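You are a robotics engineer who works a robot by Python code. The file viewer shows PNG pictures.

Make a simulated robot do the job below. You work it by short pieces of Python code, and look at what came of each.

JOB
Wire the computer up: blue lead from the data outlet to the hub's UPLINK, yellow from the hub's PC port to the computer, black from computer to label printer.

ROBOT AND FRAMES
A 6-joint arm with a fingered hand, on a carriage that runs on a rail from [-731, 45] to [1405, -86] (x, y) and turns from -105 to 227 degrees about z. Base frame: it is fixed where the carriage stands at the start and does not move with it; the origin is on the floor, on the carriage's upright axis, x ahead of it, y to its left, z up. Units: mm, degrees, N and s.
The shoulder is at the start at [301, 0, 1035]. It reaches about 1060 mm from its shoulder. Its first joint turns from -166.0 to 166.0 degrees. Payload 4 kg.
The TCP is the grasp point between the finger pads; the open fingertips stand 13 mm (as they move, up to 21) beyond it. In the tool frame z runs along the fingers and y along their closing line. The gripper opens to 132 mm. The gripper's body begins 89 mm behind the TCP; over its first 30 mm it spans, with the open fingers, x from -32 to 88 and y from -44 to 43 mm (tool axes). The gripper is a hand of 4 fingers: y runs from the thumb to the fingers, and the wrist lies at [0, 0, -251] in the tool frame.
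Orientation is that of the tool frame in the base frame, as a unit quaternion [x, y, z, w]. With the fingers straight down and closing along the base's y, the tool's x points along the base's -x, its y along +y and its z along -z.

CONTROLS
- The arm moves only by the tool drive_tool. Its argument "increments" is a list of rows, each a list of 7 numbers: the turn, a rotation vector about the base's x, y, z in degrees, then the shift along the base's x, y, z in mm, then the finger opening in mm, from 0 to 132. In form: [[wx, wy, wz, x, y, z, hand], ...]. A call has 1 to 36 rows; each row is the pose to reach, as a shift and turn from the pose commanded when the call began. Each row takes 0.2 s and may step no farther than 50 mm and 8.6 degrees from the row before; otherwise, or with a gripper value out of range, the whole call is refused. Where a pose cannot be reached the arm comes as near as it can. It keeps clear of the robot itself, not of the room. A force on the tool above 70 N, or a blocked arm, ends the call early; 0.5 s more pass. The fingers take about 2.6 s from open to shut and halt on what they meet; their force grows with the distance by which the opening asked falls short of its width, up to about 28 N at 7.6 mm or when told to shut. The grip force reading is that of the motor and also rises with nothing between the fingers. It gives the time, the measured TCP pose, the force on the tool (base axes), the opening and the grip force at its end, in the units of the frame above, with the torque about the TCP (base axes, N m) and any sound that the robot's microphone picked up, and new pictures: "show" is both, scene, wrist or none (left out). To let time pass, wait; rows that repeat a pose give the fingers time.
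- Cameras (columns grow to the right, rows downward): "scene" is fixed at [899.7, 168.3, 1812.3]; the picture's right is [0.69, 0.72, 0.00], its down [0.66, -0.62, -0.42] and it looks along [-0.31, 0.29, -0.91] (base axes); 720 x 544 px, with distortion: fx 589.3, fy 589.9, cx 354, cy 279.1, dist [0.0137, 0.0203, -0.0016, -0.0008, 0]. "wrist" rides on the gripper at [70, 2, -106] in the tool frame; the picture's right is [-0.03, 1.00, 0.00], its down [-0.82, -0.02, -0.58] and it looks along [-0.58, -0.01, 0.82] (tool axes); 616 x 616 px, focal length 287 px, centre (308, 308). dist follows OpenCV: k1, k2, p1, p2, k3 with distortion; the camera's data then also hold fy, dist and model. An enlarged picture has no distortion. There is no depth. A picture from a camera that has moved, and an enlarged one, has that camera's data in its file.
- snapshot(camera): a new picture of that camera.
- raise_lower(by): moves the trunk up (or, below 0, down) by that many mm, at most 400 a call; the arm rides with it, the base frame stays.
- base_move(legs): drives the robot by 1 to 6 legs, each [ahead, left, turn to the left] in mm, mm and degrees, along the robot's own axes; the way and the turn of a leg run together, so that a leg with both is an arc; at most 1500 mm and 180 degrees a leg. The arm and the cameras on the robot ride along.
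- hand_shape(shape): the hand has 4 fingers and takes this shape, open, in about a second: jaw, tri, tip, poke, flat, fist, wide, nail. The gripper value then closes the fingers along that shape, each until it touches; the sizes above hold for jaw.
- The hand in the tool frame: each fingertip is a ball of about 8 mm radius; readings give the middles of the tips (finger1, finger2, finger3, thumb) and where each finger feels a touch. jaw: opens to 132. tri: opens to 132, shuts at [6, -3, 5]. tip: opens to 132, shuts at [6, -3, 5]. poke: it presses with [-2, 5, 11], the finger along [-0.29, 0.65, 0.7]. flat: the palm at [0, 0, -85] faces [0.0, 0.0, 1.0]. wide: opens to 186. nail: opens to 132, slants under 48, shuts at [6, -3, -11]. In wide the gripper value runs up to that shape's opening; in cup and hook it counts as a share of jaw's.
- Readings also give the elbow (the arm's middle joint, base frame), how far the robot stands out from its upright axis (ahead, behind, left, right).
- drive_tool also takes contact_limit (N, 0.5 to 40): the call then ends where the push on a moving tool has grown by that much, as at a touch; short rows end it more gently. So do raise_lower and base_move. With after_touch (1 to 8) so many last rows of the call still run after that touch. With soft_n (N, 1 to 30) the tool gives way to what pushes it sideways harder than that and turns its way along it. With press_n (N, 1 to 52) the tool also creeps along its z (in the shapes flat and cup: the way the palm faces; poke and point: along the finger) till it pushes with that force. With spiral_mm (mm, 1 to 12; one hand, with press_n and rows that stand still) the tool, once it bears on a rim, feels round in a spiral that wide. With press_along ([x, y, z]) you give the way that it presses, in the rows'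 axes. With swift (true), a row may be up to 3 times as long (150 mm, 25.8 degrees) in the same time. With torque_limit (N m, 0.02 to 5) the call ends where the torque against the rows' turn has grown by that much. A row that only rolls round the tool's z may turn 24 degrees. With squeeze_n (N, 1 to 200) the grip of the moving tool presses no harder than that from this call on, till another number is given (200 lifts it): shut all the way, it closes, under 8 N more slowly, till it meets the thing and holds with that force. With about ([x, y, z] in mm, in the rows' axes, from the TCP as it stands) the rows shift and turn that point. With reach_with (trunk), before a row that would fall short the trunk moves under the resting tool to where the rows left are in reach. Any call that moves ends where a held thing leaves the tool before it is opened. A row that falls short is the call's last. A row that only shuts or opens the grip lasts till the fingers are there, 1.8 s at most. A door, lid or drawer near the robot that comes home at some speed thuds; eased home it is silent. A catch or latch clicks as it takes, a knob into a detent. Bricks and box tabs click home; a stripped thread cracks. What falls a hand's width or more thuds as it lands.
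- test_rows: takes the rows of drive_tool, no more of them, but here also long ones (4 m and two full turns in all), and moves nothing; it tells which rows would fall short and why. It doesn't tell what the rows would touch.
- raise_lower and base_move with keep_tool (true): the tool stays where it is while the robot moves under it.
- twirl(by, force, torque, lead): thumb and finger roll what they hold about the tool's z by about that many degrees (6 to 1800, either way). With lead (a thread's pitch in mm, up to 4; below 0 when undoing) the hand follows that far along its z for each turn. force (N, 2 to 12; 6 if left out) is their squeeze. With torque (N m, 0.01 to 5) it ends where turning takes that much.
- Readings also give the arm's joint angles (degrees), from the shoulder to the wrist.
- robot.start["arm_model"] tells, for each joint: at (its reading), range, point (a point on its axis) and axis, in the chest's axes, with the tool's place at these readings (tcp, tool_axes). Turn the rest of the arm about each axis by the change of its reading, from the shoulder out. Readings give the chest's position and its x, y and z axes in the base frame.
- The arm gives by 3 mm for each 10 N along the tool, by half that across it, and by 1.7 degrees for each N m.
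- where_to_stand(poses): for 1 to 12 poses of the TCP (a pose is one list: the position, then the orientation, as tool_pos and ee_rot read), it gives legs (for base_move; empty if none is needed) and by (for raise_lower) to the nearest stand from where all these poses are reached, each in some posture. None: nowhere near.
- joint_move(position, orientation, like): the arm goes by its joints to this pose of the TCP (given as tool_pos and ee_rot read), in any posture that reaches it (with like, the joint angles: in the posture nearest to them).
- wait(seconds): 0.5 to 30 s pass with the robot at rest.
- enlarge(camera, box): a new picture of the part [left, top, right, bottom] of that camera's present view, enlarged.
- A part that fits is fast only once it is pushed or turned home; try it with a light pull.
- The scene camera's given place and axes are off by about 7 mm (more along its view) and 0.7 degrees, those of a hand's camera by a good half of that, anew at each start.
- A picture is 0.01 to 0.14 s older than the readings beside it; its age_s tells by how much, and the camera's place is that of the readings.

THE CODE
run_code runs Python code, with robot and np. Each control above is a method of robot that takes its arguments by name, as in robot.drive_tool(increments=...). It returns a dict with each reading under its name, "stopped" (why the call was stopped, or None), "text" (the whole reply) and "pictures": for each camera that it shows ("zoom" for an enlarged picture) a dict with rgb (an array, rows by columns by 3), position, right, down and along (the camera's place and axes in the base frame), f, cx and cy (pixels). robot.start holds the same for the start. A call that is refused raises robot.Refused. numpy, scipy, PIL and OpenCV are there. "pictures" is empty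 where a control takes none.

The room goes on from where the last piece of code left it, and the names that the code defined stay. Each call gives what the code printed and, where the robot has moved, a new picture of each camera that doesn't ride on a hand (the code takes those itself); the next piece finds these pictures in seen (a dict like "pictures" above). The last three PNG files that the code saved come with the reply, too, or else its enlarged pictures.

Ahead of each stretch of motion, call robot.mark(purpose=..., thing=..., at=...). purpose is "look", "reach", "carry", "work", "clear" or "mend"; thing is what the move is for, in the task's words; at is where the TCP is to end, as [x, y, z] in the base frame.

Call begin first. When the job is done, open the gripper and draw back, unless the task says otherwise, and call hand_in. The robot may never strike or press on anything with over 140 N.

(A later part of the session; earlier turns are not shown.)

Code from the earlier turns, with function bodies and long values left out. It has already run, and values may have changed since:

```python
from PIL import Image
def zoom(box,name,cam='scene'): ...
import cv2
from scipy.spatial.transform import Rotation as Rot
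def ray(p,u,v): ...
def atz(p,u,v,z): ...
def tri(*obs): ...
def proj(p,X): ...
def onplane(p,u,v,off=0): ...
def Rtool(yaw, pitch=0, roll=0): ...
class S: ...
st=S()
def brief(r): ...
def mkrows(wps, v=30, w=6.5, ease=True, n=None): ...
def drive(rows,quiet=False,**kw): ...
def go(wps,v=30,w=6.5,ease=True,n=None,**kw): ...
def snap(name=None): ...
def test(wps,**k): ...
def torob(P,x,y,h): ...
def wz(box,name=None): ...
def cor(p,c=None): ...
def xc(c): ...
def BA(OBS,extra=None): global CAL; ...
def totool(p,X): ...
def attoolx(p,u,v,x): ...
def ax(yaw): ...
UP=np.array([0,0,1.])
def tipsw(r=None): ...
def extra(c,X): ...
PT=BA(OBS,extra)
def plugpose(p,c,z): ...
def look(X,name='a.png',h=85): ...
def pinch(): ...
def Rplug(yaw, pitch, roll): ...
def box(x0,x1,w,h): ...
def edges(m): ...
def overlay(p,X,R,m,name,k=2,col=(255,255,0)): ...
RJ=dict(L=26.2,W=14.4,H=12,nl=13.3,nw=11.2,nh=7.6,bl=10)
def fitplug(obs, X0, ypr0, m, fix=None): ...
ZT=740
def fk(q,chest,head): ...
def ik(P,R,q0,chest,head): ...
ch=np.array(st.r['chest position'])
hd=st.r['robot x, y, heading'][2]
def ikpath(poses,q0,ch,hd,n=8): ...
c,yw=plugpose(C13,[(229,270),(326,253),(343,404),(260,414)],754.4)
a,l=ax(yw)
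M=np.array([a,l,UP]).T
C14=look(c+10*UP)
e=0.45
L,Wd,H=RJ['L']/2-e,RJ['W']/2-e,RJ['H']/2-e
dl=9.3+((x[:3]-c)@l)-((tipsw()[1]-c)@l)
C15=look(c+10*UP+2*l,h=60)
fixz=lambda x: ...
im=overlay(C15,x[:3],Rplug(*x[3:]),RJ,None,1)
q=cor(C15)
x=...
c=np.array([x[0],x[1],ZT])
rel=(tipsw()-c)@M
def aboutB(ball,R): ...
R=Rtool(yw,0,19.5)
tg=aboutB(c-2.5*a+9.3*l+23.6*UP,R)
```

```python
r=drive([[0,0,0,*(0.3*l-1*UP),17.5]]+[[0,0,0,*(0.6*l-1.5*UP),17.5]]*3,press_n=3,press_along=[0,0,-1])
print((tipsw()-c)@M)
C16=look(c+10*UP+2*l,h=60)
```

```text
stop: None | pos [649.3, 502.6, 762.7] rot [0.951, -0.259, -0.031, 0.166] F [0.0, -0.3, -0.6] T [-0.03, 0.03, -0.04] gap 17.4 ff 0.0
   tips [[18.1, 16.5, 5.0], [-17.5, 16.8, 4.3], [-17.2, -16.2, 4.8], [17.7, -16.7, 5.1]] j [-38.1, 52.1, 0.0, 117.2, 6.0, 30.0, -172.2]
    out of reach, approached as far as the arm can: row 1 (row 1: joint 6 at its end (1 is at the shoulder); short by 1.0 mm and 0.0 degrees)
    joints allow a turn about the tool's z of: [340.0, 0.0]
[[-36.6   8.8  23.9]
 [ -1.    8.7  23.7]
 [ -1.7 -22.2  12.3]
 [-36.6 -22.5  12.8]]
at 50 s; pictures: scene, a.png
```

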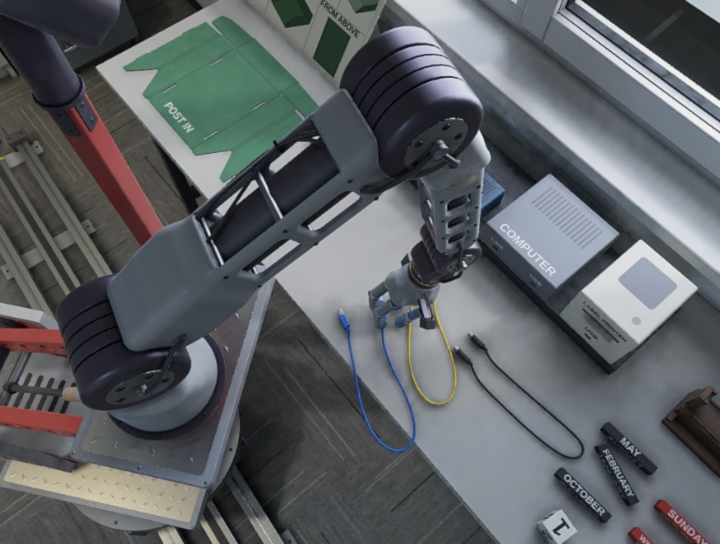

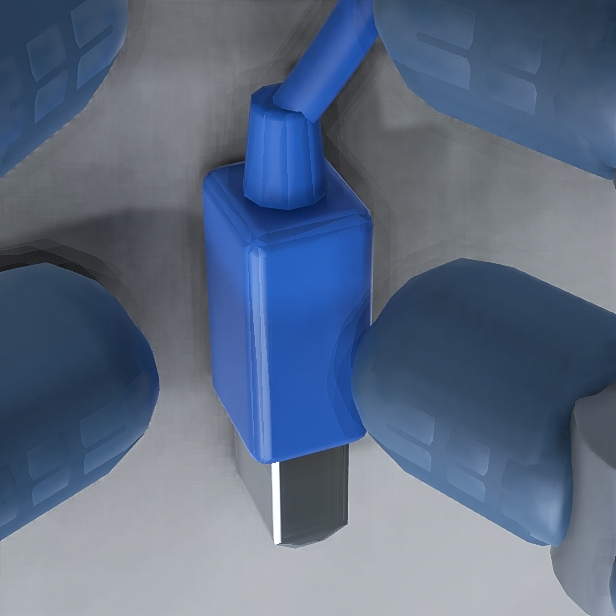

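```python
HY=147
R=Rtool(HY,0,19.5)
tg=aboutB(c-2*a+9.2*l+22.6*UP,R)
r=go([(tg,R,17.5)],n=3,quiet=True);print((tipsw()-c)@M)
r=drive([[0,0,0,*(-.4*UP),17.5]]*4,press_n=3,press_along=[0,0,-1])
print((tipsw()-c)@M)
C16=look(c+10*UP+2*l,h=60)
```

```text
[[-37.5   9.6  22.4]
 [ -2.    7.8  22.4]
 [ -4.1 -23.1  11.1]
 [-39.  -21.6  11.3]]
stop: None | pos [651.0, 501.8, 761.3] rot [0.945, -0.282, -0.038, 0.163] F [-0.2, 1.0, -0.1] T [0.0, 0.02, -0.03] gap 17.4 ff 0.0
   tips [[18.1, 16.5, 5.0], [-17.5, 16.8, 4.3], [-17.2, -16.2, 4.8], [17.7, -16.7, 5.1]] j [-37.3, 52.2, 0.0, 117.4, 8.1, 29.6, -172.3]
    touch: [-, [-18.2, 12.6, 11.2], -, -]
    out of reach, approached as far as the arm can: row 1 (row 1: joint 6 at its end (1 is at the shoulder); short by 0.0 mm and 0.0 degrees)
    joints allow a turn about the tool's z of: [350.0, 0.0]
[[-37.6   9.5  22.4]
 [ -2.    7.7  22.4]
 [ -4.2 -23.2  11.1]
 [-39.  -21.8  11.3]]
at 52 s; pictures: scene, a.png
```

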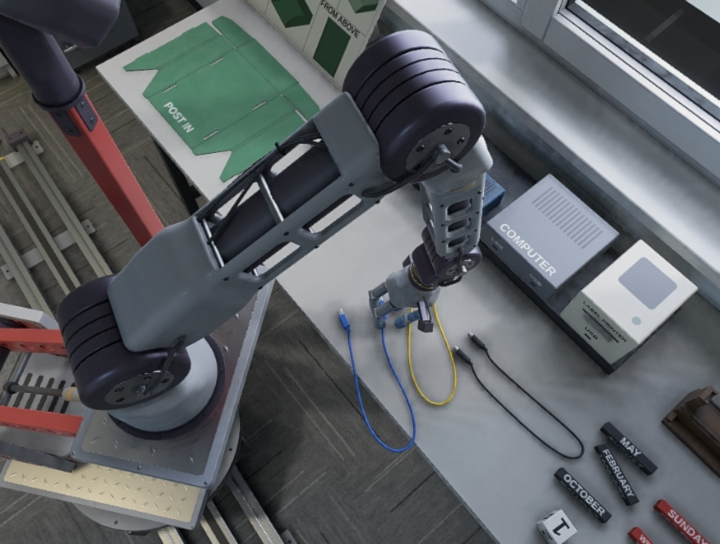

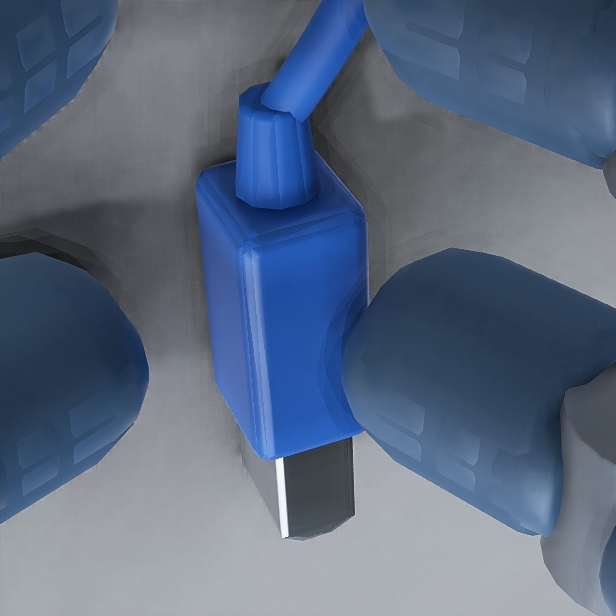

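```python
def Rlean(plugyaw,dyaw,rho): return Rot.from_rotvec(ax(plugyaw)[0]*rho,degrees=True)*Rtool(plugyaw+dyaw)
def Bpose(u,z,rho,f=-2.5):
    R=Rlean(yw,-6,rho);return (aboutB(c+f*a+(6+u)*l+z*UP,R),R)
ikpath([Bpose(2,22,19.5),Bpose(10,19.6,17),Bpose(14,17.4,12),Bpose(17,15,8),Bpose(22,9.6,0)],st.r['joint angles'],ch,hd,n=2)
def rowsfor(poses,g):
    return [list((R*st.R.inv()).as_rotvec(degrees=True))+list(P-st.p)+[g] for P,R in poses]
st.p=np.array(st.r['tool_pos']);st.R=Rot.from_quat(st.r['ee_rot'])
r=drive(rowsfor([Bpose(2.2,22.6,19.5),Bpose(2.6,22.4,19.5)],17.5),quiet=True)
r=drive([[0,0,0,*(-.3*UP),17.5]]*4,press_n=3,press_along=[0,0,-1])
print((tipsw()-c)@M)
```

```text
[ -37.2   52.2  117.5    8.1   29.6 -169.7] err 0.0 wrist [693.4 572.8 998.1] j5 8.0 8.0 j7 -172.0 -170.0
[ -37.7   51.3  120.7    8.6   24.9 -169.9] err 0.0 wrist [684.2 556.9 999.8] j5 8.0 9.0 j7 -170.0 -170.0
[ -38.4   49.9  125.     9.3   17.  -170. ] err 0.0 wrist [ 671.6  535.  1004.4] j5 9.0 9.0 j7 -170.0 -170.0
[ -39.1   49.1  128.3   10.5   10.5 -170.6] err 0.0 wrist [ 661.4  517.4 1006.1] j5 9.0 11.0 j7 -171.0 -170.0
[ -40.6   48.6  134.4   -0.    -3.  -158.6] err 0.0 wrist [ 641.2  482.3 1005.3] j5 -0.0 15.0 j7 -174.0 -159.0
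stop: None | pos [650.4, 499.6, 762.5] rot [0.938, -0.301, -0.048, 0.164] F [0.2, 0.0, -0.3] T [0.0, -0.02, 0.0] gap 17.4 ff 0.0
   tips [[18.1, 16.5, 5.0], [-17.5, 16.8, 4.3], [-17.2, -16.2, 4.8], [17.7, -16.7, 5.1]] j [-36.5, 52.1, 0.0, 117.6, 10.4, 29.8, -172.9]
    out of reach, approached as far as the arm can: row 1 (row 1: joint 6 at its end (1 is at the shoulder); short by 0.0 mm and 0.0 degrees)
    joints allow a turn about the tool's z of: [340.0, 0.0]
[[-37.4  12.4  23.5]
 [ -1.9   9.1  24. ]
 [ -5.3 -21.7  12.4]
 [-40.1 -18.7  12.2]]
at 53 s; pictures: scene
```

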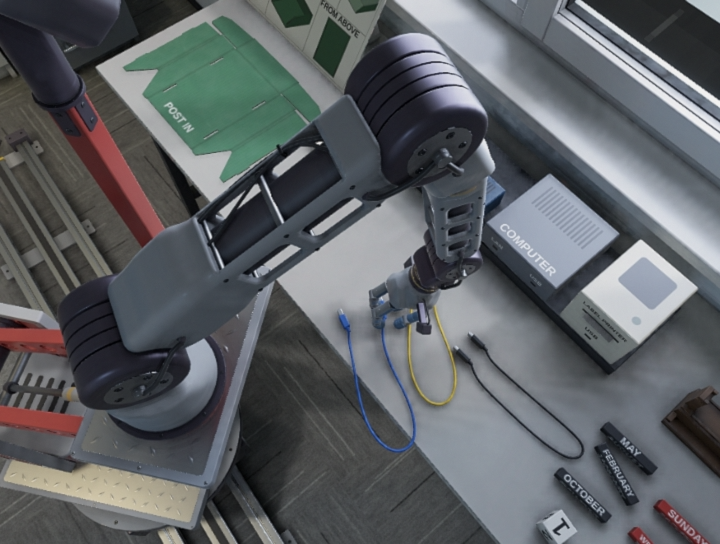

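```python
Rm=Rot.from_quat(st.r['ee_rot']);print((Rm*Rlean(yw,-6,19.5).inv()).as_rotvec(degrees=True)@M)
for DY in (-8,-10,-12):
    def Bpose(u,z,rho,f=-2.5):
        R=Rlean(yw,DY,rho);return (aboutB(c+f*a+(6+u)*l+z*UP,R),R)
    rows=rowsfor([Bpose(2.5,22,19.5),Bpose(10,19.6,17),Bpose(14,17.4,12),Bpose(17,15,8),Bpose(20,12,4),Bpose(22,9.6,0)],17.5)
    print(DY,robot.test_rows(increments=[[float(v) for v in q] for q in rows])['text'].split('\nfingertips')[0])
    ikpath([Bpose(2.5,22,19.5)],st.r['joint angles'],ch,hd,n=1)
```

```text
[ 0.1 -1.5  0.2]
-8 every row is in reach
[ -37.1   52.1  117.7    8.1   29.5 -167.7] err 0.0 wrist [693.3 571.6 998.3] j5 8.0 10.0 j7 -173.0 -168.0
-10 every row is in reach
[ -37.1   52.1  117.9    8.1   29.4 -165.8] err 0.0 wrist [693.4 570.8 998.5] j5 8.0 10.0 j7 -173.0 -166.0
-12 every row is in reach
[ -37.1   52.   118.     8.1   29.4 -163.8] err 0.0 wrist [693.5 570.  998.8] j5 8.0 10.0 j7 -173.0 -164.0
at 53 s; pictures: scene
```

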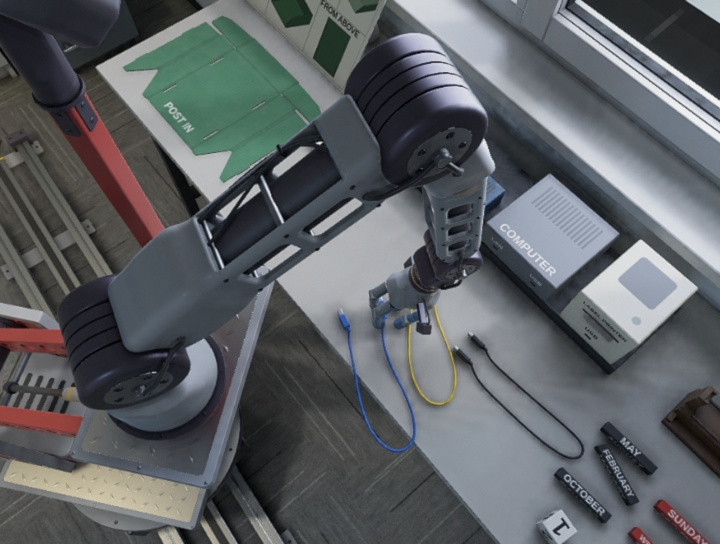

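```python
DY=-8
def Bpose(u,z,rho,f=-1):
    R=Rlean(yw,DY,rho);return (aboutB(c+f*a+(6+u)*l+z*UP,R),R)
r=drive(rowsfor([Bpose(2.8,23.5,19.5),Bpose(2.8,22.6,19.5)],17.5),quiet=True);print((tipsw()-c)@M,r['joint angles'])
r=drive([[0,0,0,*(-.3*UP),17.5]]*4,press_n=3,press_along=[0,0,-1])
print((tipsw()-c)@M)
```

```text
[[-35.2  12.7  22.6]
 [  0.2   8.1  22.3]
 [ -4.5 -22.5  10.9]
 [-39.1 -18.3  11.4]] [-36.7, 52.1, 0.0, 117.8, 9.9, 29.4, -170.0]
stop: None | pos [648.5, 500.5, 759.7] rot [0.933, -0.319, -0.042, 0.164] F [0.2, 0.5, 1.8] T [0.01, 0.03, 0.01] gap 17.7 ff 0.1
   tips [[18.1, 16.5, 5.0], [-17.5, 16.8, 4.3], [-17.2, -16.2, 4.8], [17.7, -16.7, 5.1]] j [-36.7, 52.2, 0.0, 117.7, 10.0, 29.3, -170.2]
    mean force: [-0.39, 0.06, 1.6]
    touch: [-, [-19.0, 12.9, 10.8], -, -]
    joints allow a turn about the tool's z of: [340.0, 0.0]
[[-34.6  13.1  20.9]
 [  0.7   8.6  20.8]
 [ -3.9 -22.    9.3]
 [-38.6 -17.9   9.8]]
at 55 s; pictures: scene
```

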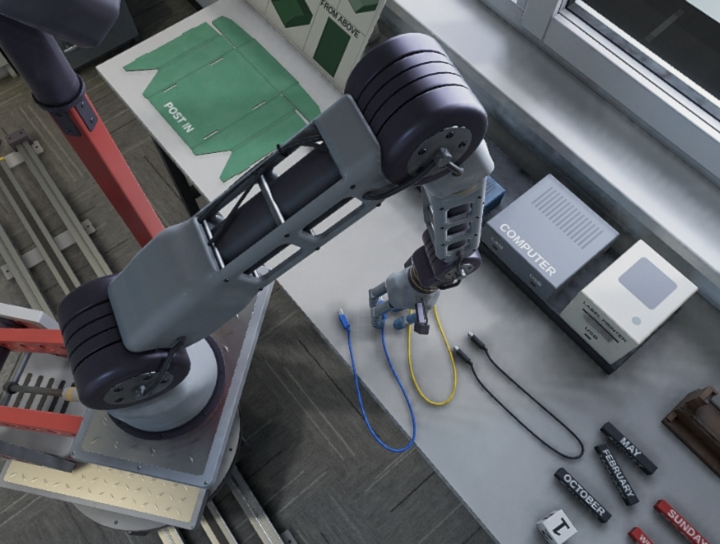

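```python
def Bpose(u,z,rho,f=0.5):
    R=Rlean(yw,DY,rho);return (aboutB(c+f*a+(6+u)*l+z*UP,R),R)
P0,R0=Bpose(2.6,20.8,19.5)
def relrows(poses,P0,R0,g): return [list((R*R0.inv()).as_rotvec(degrees=True))+list(P-P0)+[g] for P,R in poses]
path=[(3.8,20.7,18.6),(5,20.5,18),(6.3,20.3,17.5),(7.5,20,17),(8.7,19.7,16.4),(10,19.3,15.8)]
r=drive(relrows([Bpose(*q) for q in path],P0,R0,17.5),press_n=2.5,press_along=[0,0,-1])
print((tipsw()-c)@M)
C17=look(c+10*UP+5*l,h=70)
```

```text
stop: None | pos [646.1, 493.4, 757.9] rot [0.937, -0.319, -0.036, 0.134] F [-0.3, -0.8, 1.4] T [0.0, 0.02, 0.01] gap 17.5 ff 0.0
   tips [[18.1, 16.5, 5.0], [-18.0, 17.0, 6.2], [-17.2, -16.2, 4.8], [17.7, -16.7, 5.1]] j [-37.3, 51.0, 0.0, 121.7, 11.1, 23.0, -171.0]
    touch: [-, [-18.8, 12.9, 9.0], -, -]
    joints allow a turn about the tool's z of: [340.0, 0.0]
[[-36.1  20.5  17.9]
 [ -0.2  16.6  16.3]
 [ -5.3 -15.3   8.5]
 [-40.  -11.2   8.7]]
at 56 s; pictures: scene, a.png
```

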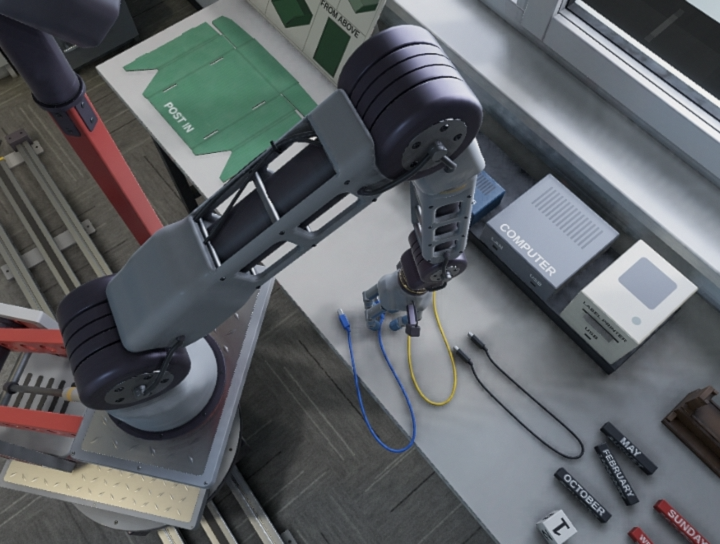

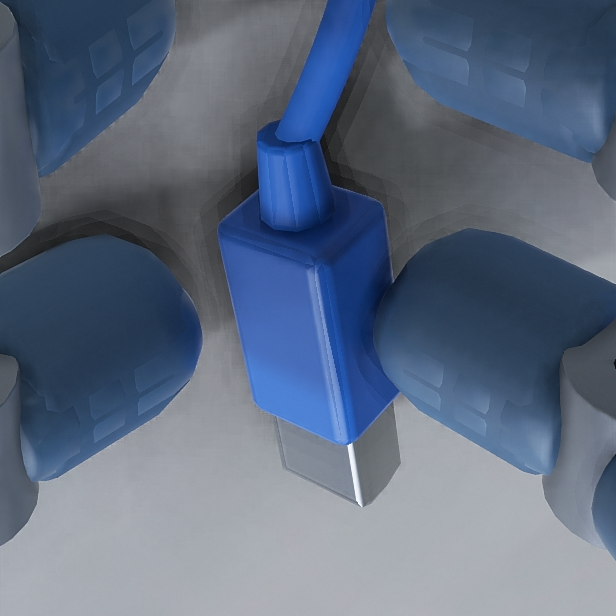

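```python
def low(x):
    R=Rplug(*x[3:]);V=R.apply([[i*RJ['L']/2,j*RJ['W']/2,k*RJ['H']/2] for i in(-1,1) for j in(-1,1) for k in(-1,1)]);return [(x[2]+V[:,2].min()-ZT)*2]
x=fitplug([(C17,(-L,Wd,H),(315,264)),(C17,(-L,-Wd,H),(219,232)),(C17,(-L,Wd,-H),(386,202)),(C17,(L,Wd,H),(348,444)),(C17,(L,-Wd,H),(257,405))],c+9*UP+5*l,[150,0,45],RJ,low)
print((x[:3]-c)@M)
overlay(C17,x[:3],Rplug(*x[3:]),RJ,'b.png',1)
P0,R0=Bpose(10.6,16.3,15.8)
path=[(11.8,15.8,12.5),(13,15.2,10.5),(14.2,14.4,8.5),(15.3,13.6,7),(16.3,12.7,5.5)]
r=drive(relrows([Bpose(*q) for q in path],P0,R0,17.5),press_n=2,press_along=[0,0,-1])
print((tipsw()-c)@M)
C18=look(c+8*UP+8*l,h=70)
```

```text
fit [625.8 499.8 749.4 151.1   0.9  55.6] cost 5.0
[0.4 5.6 9.4]
stop: None | pos [644.1, 488.8, 755.9] rot [0.945, -0.322, -0.012, 0.049] F [0.5, -0.4, 0.1] T [0.02, 0.01, -0.06] gap 17.5 ff 0.0
   tips [[18.1, 16.5, 5.0], [-18.8, 15.3, 5.3], [-17.2, -16.2, 4.8], [17.7, -16.7, 5.1]] j [-39.3, 48.8, 0.0, 129.6, 13.3, 7.2, -171.4]
    joints allow a turn about the tool's z of: [350.0, 0.0]
[[-36.7  25.2  12.7]
 [ -0.3  19.2  12. ]
 [ -6.  -11.7   9.3]
 [-40.7  -7.6   9.3]]
at 58 s; pictures: scene, b.png, a.png
```

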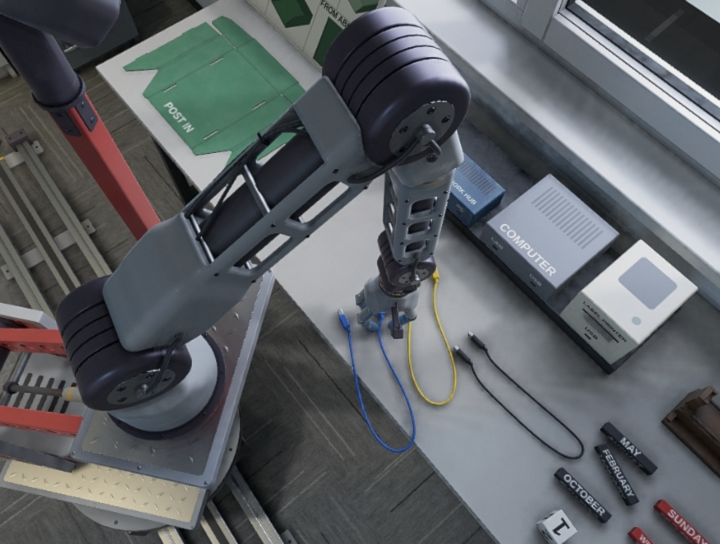

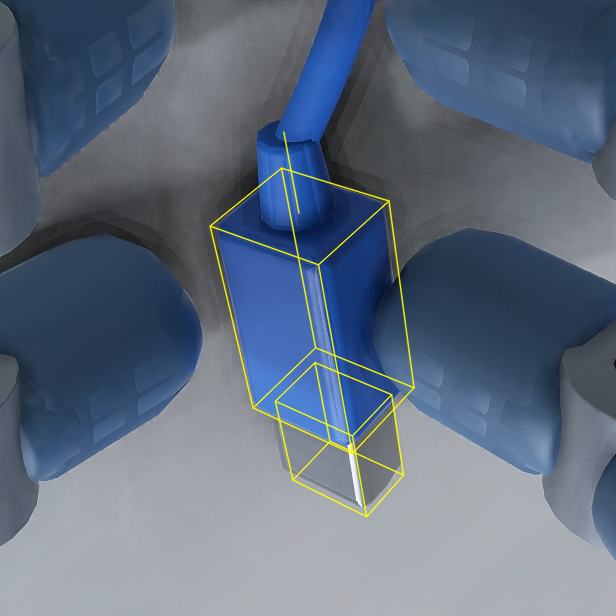

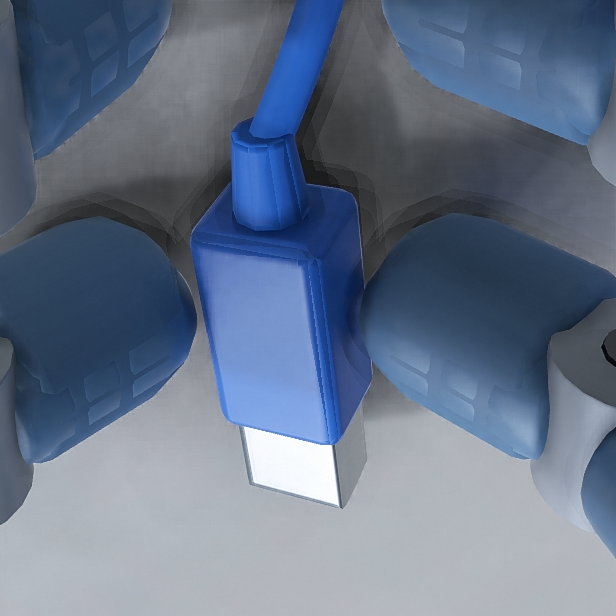

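```python
x=fitplug([(C18,(-L,Wd,H),(314,259)),(C18,(-L,-Wd,H),(192,239)),(C18,(-L,Wd,-H),(356,193)),(C18,(L,Wd,H),(335,444)),(C18,(L,-Wd,H),(226,419)),(C18,(L,Wd,-H),(372,385))],c+9*UP+5*l,[150,0,25],RJ,low)
print((x[:3]-c)@M)
P0,R0=Bpose(13.2,12,5.7)
path=[(13.6,11.3,4.3),(14,10.6,3),(14.5,9.9,1.6),(15,9.3,0.4),(15.3,9.0,0)]
r=drive(relrows([Bpose(*q) for q in path],P0,R0,17.5))
print((tipsw()-c)@M)
C19=look(c+8*UP+6*l,h=70)
```

```text
fit [627.  499.5 748.8 148.2   0.7  30.6] cost 4.3
[-0.8  5.3  8.8]
stop: None | pos [641.0, 486.3, 754.4] rot [0.947, -0.322, -0.006, -0.004] F [-0.4, 0.8, 0.9] T [-0.05, -0.02, 0.0] gap 17.5 ff 0.0
   tips [[18.1, 16.5, 5.0], [-17.7, 17.0, 5.5], [-17.2, -16.2, 4.8], [17.7, -16.7, 5.1]] j [-40.2, 48.5, 0.0, 134.3, -12.5, -3.4, -144.9]
    touch: [[23.4, 16.3, 15.1], -, -, -]
    joints allow a turn about the tool's z of: [320.0, -40.0]
[[-35.2  28.5   9.1]
 [  0.3  24.3   9.1]
 [ -4.5  -8.6   9.9]
 [-39.2  -4.5   9.1]]
at 60 s; pictures: scene, a.png
```

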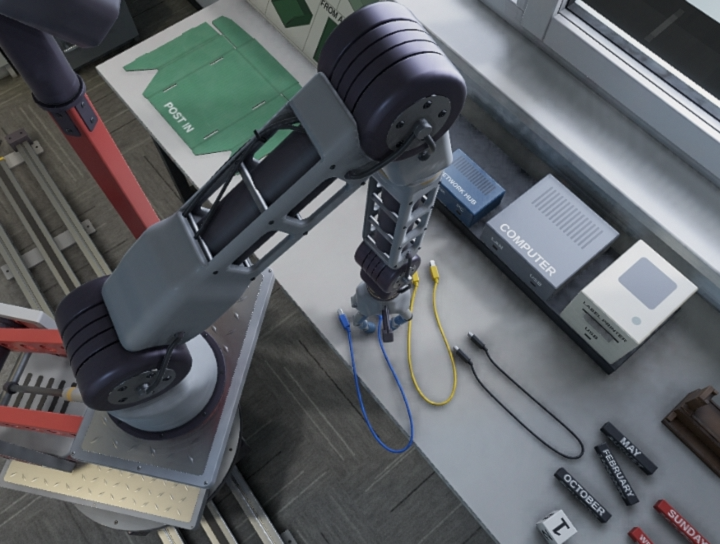

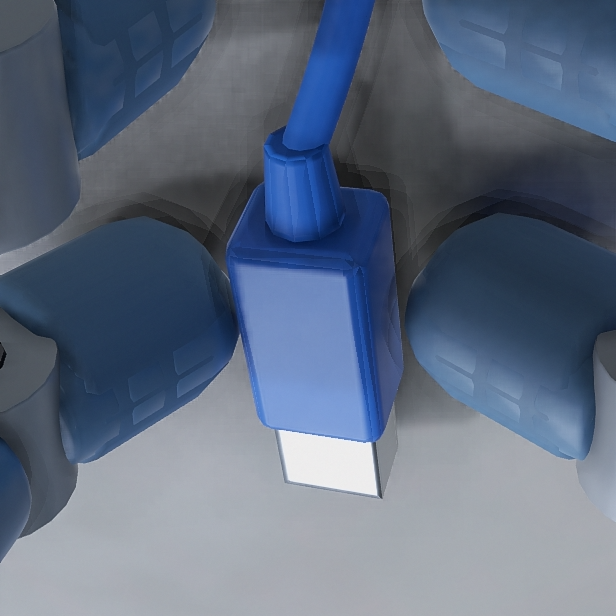

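```python
x=fitplug([(C19,(-L,Wd,H),(362,266)),(C19,(-L,-Wd,H),(228,255)),(C19,(-L,Wd,-H),(387,193)),(C19,(L,Wd,H),(379,441)),(C19,(L,-Wd,H),(258,425)),(C19,(L,Wd,-H),(403,372))],c+9*UP+7*l,[150,0,25],RJ,low)
print((x[:3]-c)@M)
def Apose(u,z,rho,f,g):
    R=Rlean(yw,DY,rho);return (c+f*a+u*l+z*UP-R.apply([-17.5,-(g/2+8),5]),R)
P0,R0=Apose(-8.6,9.9,0,-4.5,16.4)
path=[(-8.6,10.2,4.5,-4.7,16.4),(-8.6,10.2,9,-5,16.4),(-8.6,10.2,13.5,-5.3,16.4),(-8.6,10.2,18,-5.5,16.4)]
r=drive(relrows([Apose(*q) for q in path],P0,R0,17.5))
print((tipsw()-c)@M)
C20=look(c+8*UP+8*l,h=70)
```

```text
fit [625.2 498.6 748.5 147.7  -2.8  15.9] cost 2.6
[0.3 7.1 8.5]
stop: None | pos [641.0, 486.4, 754.3] rot [0.946, -0.323, -0.006, 0.002] F [0.0, 0.4, 0.1] T [-0.01, -0.02, 0.01] gap 17.5 ff 0.0
   tips [[18.1, 16.5, 5.0], [-17.7, 17.0, 5.5], [-17.2, -16.2, 4.8], [17.7, -16.7, 5.1]] j [-40.1, 48.5, 0.0, 133.8, -19.1, -2.4, -138.2]
    out of reach, approached as far as the arm can: row 1 (row 1: the arm can't take that pose from this posture; short by 2.0 mm and 4.0 degrees)
    joints allow a turn about the tool's z of: [310.0, -70.0]
[[-35.2  28.5   9.2]
 [  0.4  24.2   9.1]
 [ -4.5  -8.6   9.5]
 [-39.2  -4.5   8.9]]
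at 60 s; pictures: scene, a.png
```

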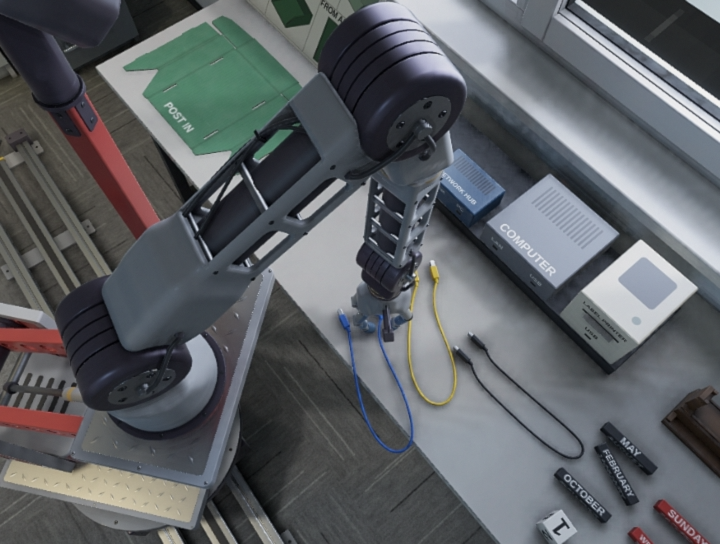

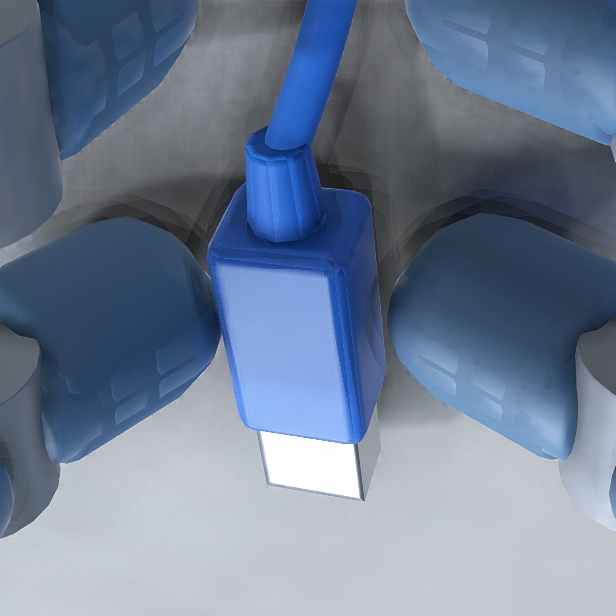

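```python
def drive(rows,quiet=False,**kw):
    rows=[[float(x) for x in a] for a in rows]
    r=robot.drive_tool(increments=rows,**kw);st.r=r
    st.g=rows[-1][6];bad=r['stopped'] or 'out of reach' in r['text']
    if bad or any(k in kw for k in('press_n','soft_n','about')):
        st.p=np.array(r['tool_pos']);st.R=Rot.from_quat(r['ee_rot'])
    else:
        st.p=st.p+np.array(rows[-1][3:6]);st.R=Rot.from_rotvec(rows[-1][:3],degrees=True)*st.R
    if not quiet or bad: brief(r)
    return r
st.p=np.array(st.r['tool_pos']);st.R=Rot.from_quat(st.r['ee_rot'])
robot.mark(purpose='reach',thing='blue lead, first plug',at=list(st.p))
r=drive([[0,0,0,*(2*UP-.2*l),17.5],[0,0,0,*(4.2*UP-.4*l),17.5],[0,0,0,*(4.2*UP-.4*l),0]],squeeze_n=3)
print((tipsw()-c)@M)
C21=look(c+8*UP+8*l,h=70)
```

```text
stop: None | pos [640.8, 485.6, 759.5] rot [0.946, -0.323, -0.005, 0.001] F [0.3, -0.3, 0.1] T [-0.02, 0.0, -0.03] gap 0.0 ff 3.1
   tips [[17.3, 7.3, 5.3], [-17.0, 14.7, 5.1], [-18.4, -13.1, 5.0], [17.7, -4.5, 5.7]] j [-40.1, 47.9, 0.0, 134.0, -20.7, -2.0, -136.6]
    touch: [-, [-18.9, 7.8, 6.0], [-16.5, -7.5, 6.5], -]
    joints allow a turn about the tool's z of: [320.0, -60.0]
[[-35.8  20.   14.1]
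 [ -0.8  22.8  14.6]
 [ -3.2  -4.9  14.6]
 [-37.8   8.4  13.6]]
at 64 s; pictures: scene, a.png
```

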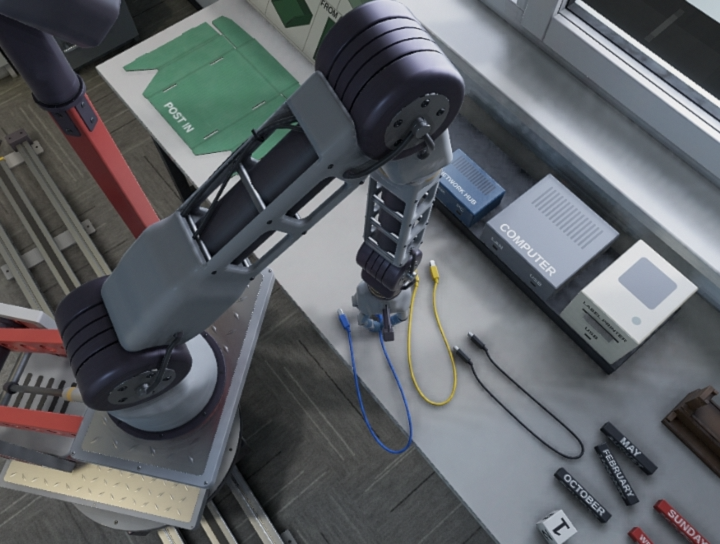

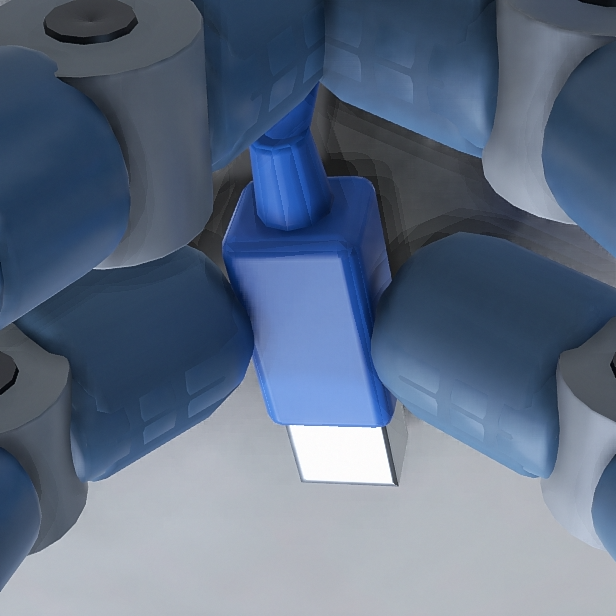

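```python
x=fitplug([(C21,(-L,Wd,H),(351,253)),(C21,(-L,-Wd,H),(223,252)),(C21,(-L,Wd,-H),(374,181)),(C21,(L,Wd,H),(392,425)),(C21,(L,-Wd,H),(270,424))],c+9*UP+7*l,[150,0,15],RJ)
print((x[:3]-c)@M)
r=drive([[0,0,0,0,0,-i,0] for i in (1,2,3,4,5,5.5)],contact_limit=9)
print((tipsw()-c)@M)
C22=look(c+8*UP+8*l,h=70)
```

```text
fit [625.7 495.4 749.9 152.7  -3.3  14.1] cost 1.9
[-1.7  9.6  9.9]
stop: None | pos [641.5, 486.0, 756.7] rot [0.946, -0.323, -0.007, 0.001] F [-0.5, 0.3, 5.9] T [-0.01, -0.03, 0.04] gap 0.0 ff 2.7
   tips [[17.7, 6.0, 6.5], [-17.0, 14.7, 5.1], [-18.4, -13.1, 5.0], [17.7, -4.2, 5.1]] j [-40.1, 48.4, 0.0, 133.9, -20.2, -2.3, -137.3]
    touch: [-, [-18.9, 8.7, 4.8], [-16.8, -6.9, 5.0], -]
    joints allow a turn about the tool's z of: [320.0, -50.0]
[[-36.8  18.1  10. ]
 [ -1.2  22.1  11.9]
 [ -3.6  -5.6  11.8]
 [-38.1   8.   11.4]]
at 68 s; pictures: scene, a.png
```

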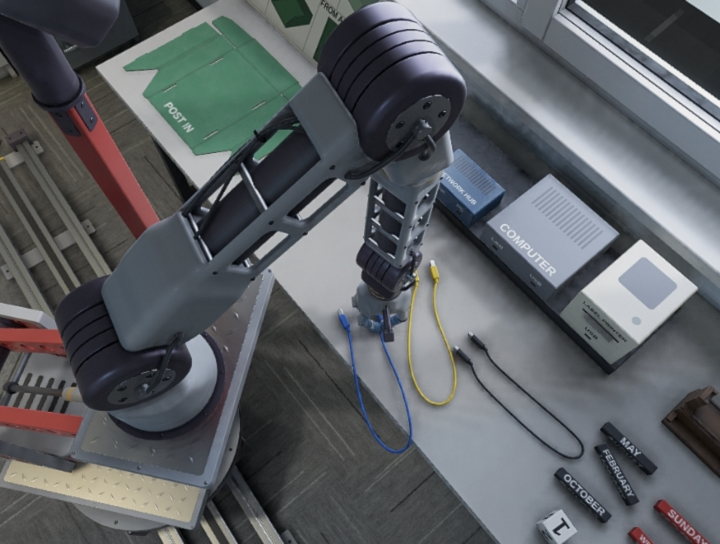

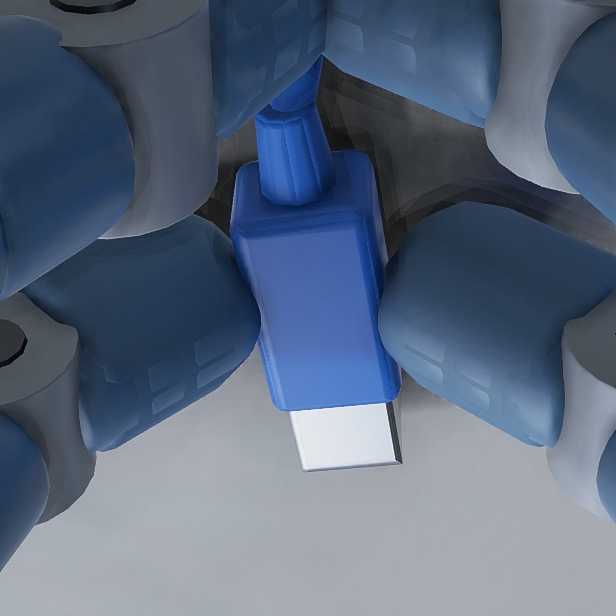

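```python
r=drive([[0,0,0,0,0,-i,0] for i in (1,2,3,4,4.5)],contact_limit=12)
print((tipsw()-c)@M)
C23=look(c+8*UP+8*l,h=70)
```

```text
stop: stopped in row 5: the force on the tool changed by as much as was asked; the commanded pose now lies on the row's line, as far along as the tool got | pos [640.4, 486.4, 755.7] rot [0.947, -0.321, -0.003, 0.005] F [-1.1, -0.2, 3.9] T [-0.03, 0.0, 0.0] gap 0.0 ff 2.5
   tips [[17.7, 6.0, 6.5], [-17.0, 14.7, 5.1], [-18.4, -13.1, 5.0], [17.7, -4.2, 5.1]] j [-40.3, 48.4, 0.0, 133.6, -16.0, -1.6, -141.2]
    touch: [-, [-19.0, 8.0, 4.2], [-18.1, -7.1, 5.2], -]
    joints allow a turn about the tool's z of: [320.0, -50.0]
    stopped in row 5: the force on the tool changed by as much as was asked; the commanded pose now lies on the row's line, as far along as the tool got
[[-35.7  18.3   9.2]
 [ -0.2  22.4  10.8]
 [ -2.4  -5.3  10.6]
 [-37.    8.2  10.5]]
at 70 s; pictures: scene, a.png
```

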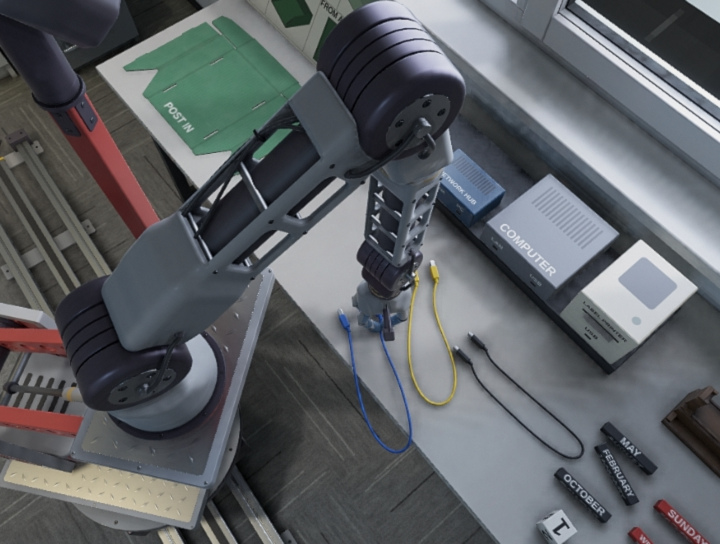

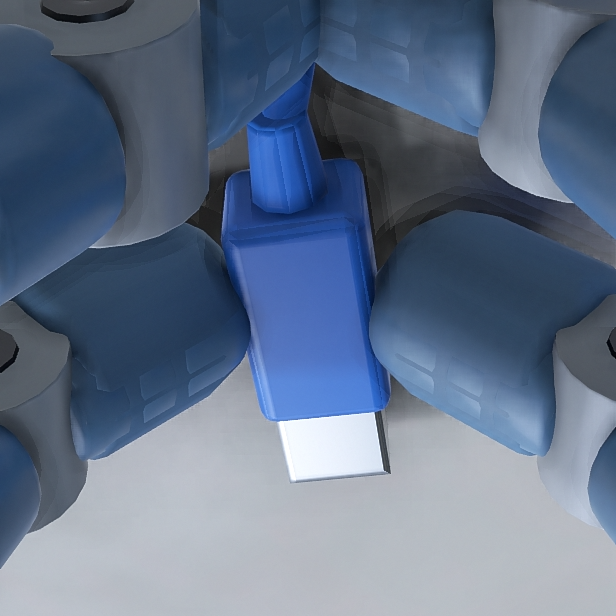

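```python
r=drive([[0,0,0,0,0,-i,0] for i in (.5,1,1.5,2,2.4)],contact_limit=8,squeeze_n=1)
print((tipsw()-c)@M)
r=drive([[0,0,0,0,0,0.5,0]]*2,squeeze_n=200)
print((tipsw()-c)@M)
C24=look(c+8*UP+8*l,h=60)
```

```text
stop: None | pos [640.7, 486.9, 755.3] rot [0.946, -0.323, -0.005, 0.002] F [-0.6, -1.5, 9.9] T [-0.15, -0.11, 0.02] gap 0.0 ff 0.3
   tips [[17.7, 6.0, 6.5], [-17.0, 14.7, 5.1], [-17.6, -14.1, 5.8], [17.7, -4.2, 5.1]] j [-40.2, 48.5, 0.0, 133.7, -20.6, -2.0, -136.7]
    touch: [[20.4, 2.9, 11.1], [-19.2, 8.2, 5.8], [-17.1, -6.5, 4.7], -]
    joints allow a turn about the tool's z of: [320.0, -50.0]
[[-35.6  17.8   8.7]
 [ -0.1  21.7  10.4]
 [ -3.4  -6.9   9.5]
 [-37.    7.6  10. ]]
stop: None | pos [640.6, 486.8, 754.1] rot [0.946, -0.323, -0.005, 0.003] F [-1.1, -1.6, 8.3] T [-0.13, -0.11, -0.01] gap 0.0 ff 27.6
   tips [[17.8, 6.2, 5.0], [-18.0, 12.0, 4.0], [-18.0, -11.9, 4.2], [17.8, -3.6, 5.5]] j [-40.3, 48.6, 0.0, 133.6, -20.4, -2.0, -136.8]
    touch: [-, [-18.7, 8.3, 4.4], [-18.1, -7.3, 3.8], -]
    joints allow a turn about the tool's z of: [320.0, -50.0]
[[-35.7  18.1   9. ]
 [  0.5  19.1  10.3]
 [ -2.6  -4.6   9.9]
 [-37.    8.4   8.4]]
at 72 s; pictures: scene, a.png
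```

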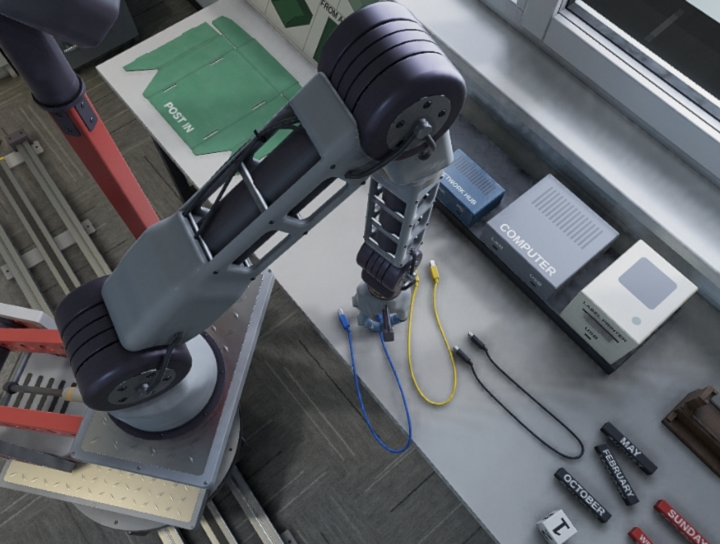

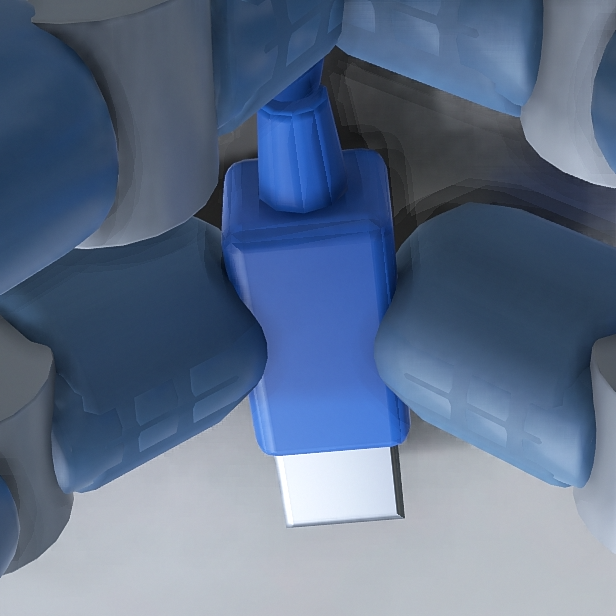

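```python
def flatobs(p,rr,rl,fl,fr,brr=None,brl=None,m=None):
    m=m or RJ;L,Wd,H=m['L']/2-.45,m['W']/2-.45,m['H']/2-.45
    o=[(p,(-L,-Wd,H),rr),(p,(-L,Wd,H),rl),(p,(L,Wd,H),fl),(p,(L,-Wd,H),fr),(p,(-L,-Wd,-H),brr),(p,(-L,Wd,-H),brl)]
    return [q for q in o if q[2] is not None]
x=fitplug(flatobs(C24,(225,238),(389,222),(406,443),(259,453),(227,165),(385,152)),c+6*UP+7*l,[150,0,0],RJ,lambda x:[(x[2]-746)*3,x[4]*.5,x[5]*.3])
def inhand(x,p): return totool(p,x[:3]),p['tR'].inv()*Rplug(*x[3:])
HP,HR=inhand(x,C24);print(HP,(HR*Rot.from_quat([0,1,0,0])).as_euler('ZYX',degrees=True))
overlay(C24,x[:3],Rplug(*x[3:]),RJ,'b.png',1)
PORT={k:PT[k] for k in('DATA','UPLINK','PC')}
NY=85.9;ny,lx=ax(NY)
def tcpfor(nose,yaw,m=RJ,pitch=0,roll=0):
    Rp=Rplug(yaw,pitch,roll);R=Rp*HR.inv();return (nose-Rp.apply([m['L']/2+m['nl'],0,0])-R.apply(HP),R)
P1,R1=tcpfor(PORT['DATA']-75*ny+14*UP+np.array([12,0,0]),NY+4)
Pm,Rm=tcpfor(np.array([535,570,810.]),122)
wps=[(st.p+[-2,1,22],st.R,0),(Pm,Rm,0),(P1,R1,0)]
test(wps,v=20,w=5);print(P1,len(mkrows(wps,v=20,w=5)))
```

```text
fit [623.5 497.5 746.3 147.4   1.2   0.3] cost 5.9
[-20.    1.9   8. ] [-5.1 -0.8  0.1]
would fall short: row 3, 4, 5, 6, 7, 8, 9, 10, 11, 12, 13, 14, 15, 16, 17, 18 (row 3: the arm can't take that pose from this posture; short by 8.0 mm and 3.0 degrees; another posture of the arm reaches the last pose; with reach_with the robot looks for a place from which the rows are in reach)
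[442.6 638.3 809.6] 18
at 72 s; pictures: scene, b.png
```

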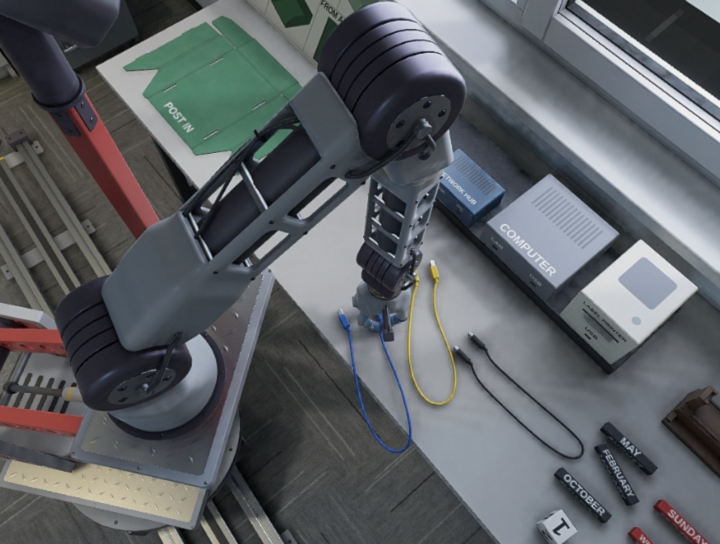

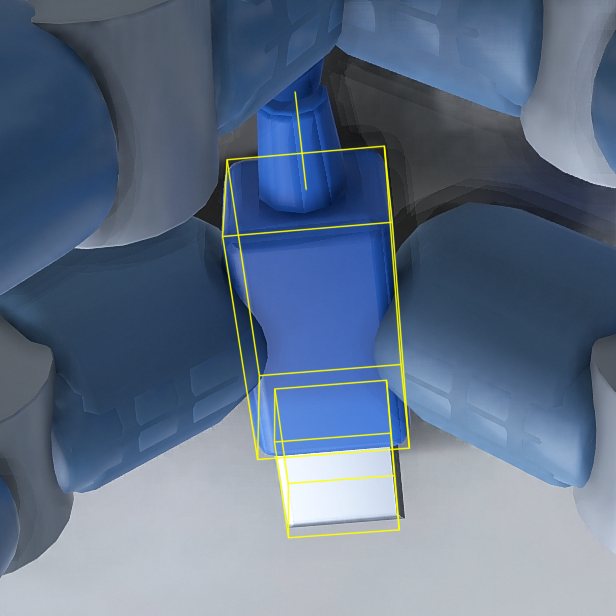

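```python
def tst(rows): return robot.test_rows(increments=[[float(x) for x in a] for a in rows])['text'].split('\nfingertips')[0]
print(st.R.as_matrix().round(4)[:,2]*57.3)
def yawof(R): v=R.apply([-1,0,0]);return np.degrees(np.arctan2(v[1],v[0]))
y0=yawof(st.R)
for tx in (-.6,-.3,0,.3,.6):
    T=Rot.from_rotvec([0,tx,0],degrees=True)
    wps=[(st.p+[0,0,8],T*Rtool(y0),0),(st.p+[-2,1,24],T*Rtool(y0),0),(Pm,T*Rtool(yawof(Rm)),0),(P1,R1,0)]
    print(tx,tst(mkrows(wps,v=20,w=5))[:150])
```

```text
[ -0.5  -0.4 -57.3]
-0.6 every row is in reach
-0.3 every row is in reach
0 every row is in reach
0.3 would fall short: row 3, 4, 5, 6, 7, 8, 9, 10, 11, 12, 13, 14, 15, 16, 17, 18 (row 3: the arm can't take that pose from this posture; short by 5.0 mm 
0.6 would fall short: row 3, 4, 5, 6, 7, 8, 9, 10, 11, 12, 13, 14, 15, 16, 17, 18 (row 3: the arm can't take that pose from this posture; short by 6.0 mm
at 72 s; pictures: scene
```

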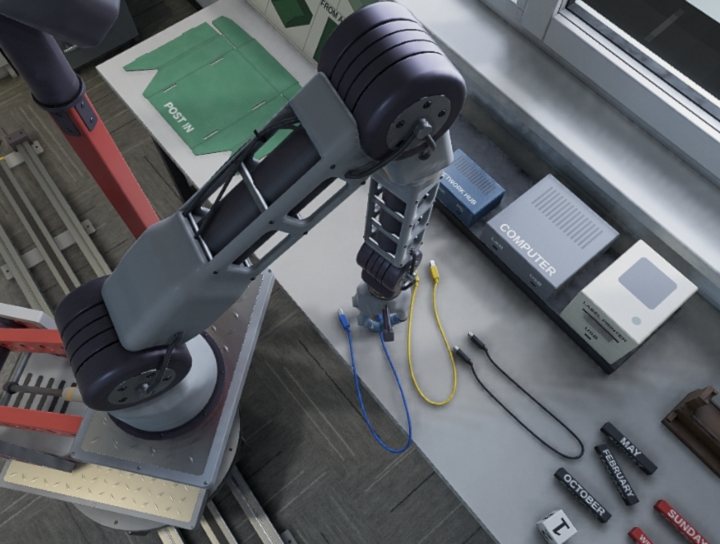

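```python
T=Rot.from_rotvec([0,-.3,0],degrees=True)
wps=[(st.p+[0,0,8],T*Rtool(y0),0),(st.p+[-2,1,24],T*Rtool(y0),0),(Pm,T*Rtool(yawof(Rm)),0),(P1,R1,0)]
robot.mark(purpose='carry',thing='blue lead, first plug, to the DATA port',at=list(P1))
r=go(wps,v=20,w=5)
p=snap('a.png')
D1=look(PORT['DATA'],'b.png',h=50)
D1p=look(Rot.from_quat(r['ee_rot']).apply(HP)+r['tool_pos'],'c.png',h=60)
```

```text
stop: None | pos [442.4, 637.6, 807.9] rot [-0.673, 0.74, -0.005, 0.001] F [-0.7, -0.4, -0.5] T [0.03, -0.01, -0.01] gap 0.0 ff 27.8
   tips [[17.5, 5.3, 5.0], [-18.0, 12.0, 4.0], [-18.0, -11.9, 4.2], [18.1, -2.0, 4.1]] j [-67.0, 47.4, 0.0, 109.8, -0.7, 23.3, -72.2]
    touch: [-, [-18.8, 7.8, 4.2], [-17.9, -7.2, 3.6], -]
    joints allow a turn about the tool's z of: [240.0, -100.0]
at 76 s; pictures: scene, a.png, b.png, c.png
```

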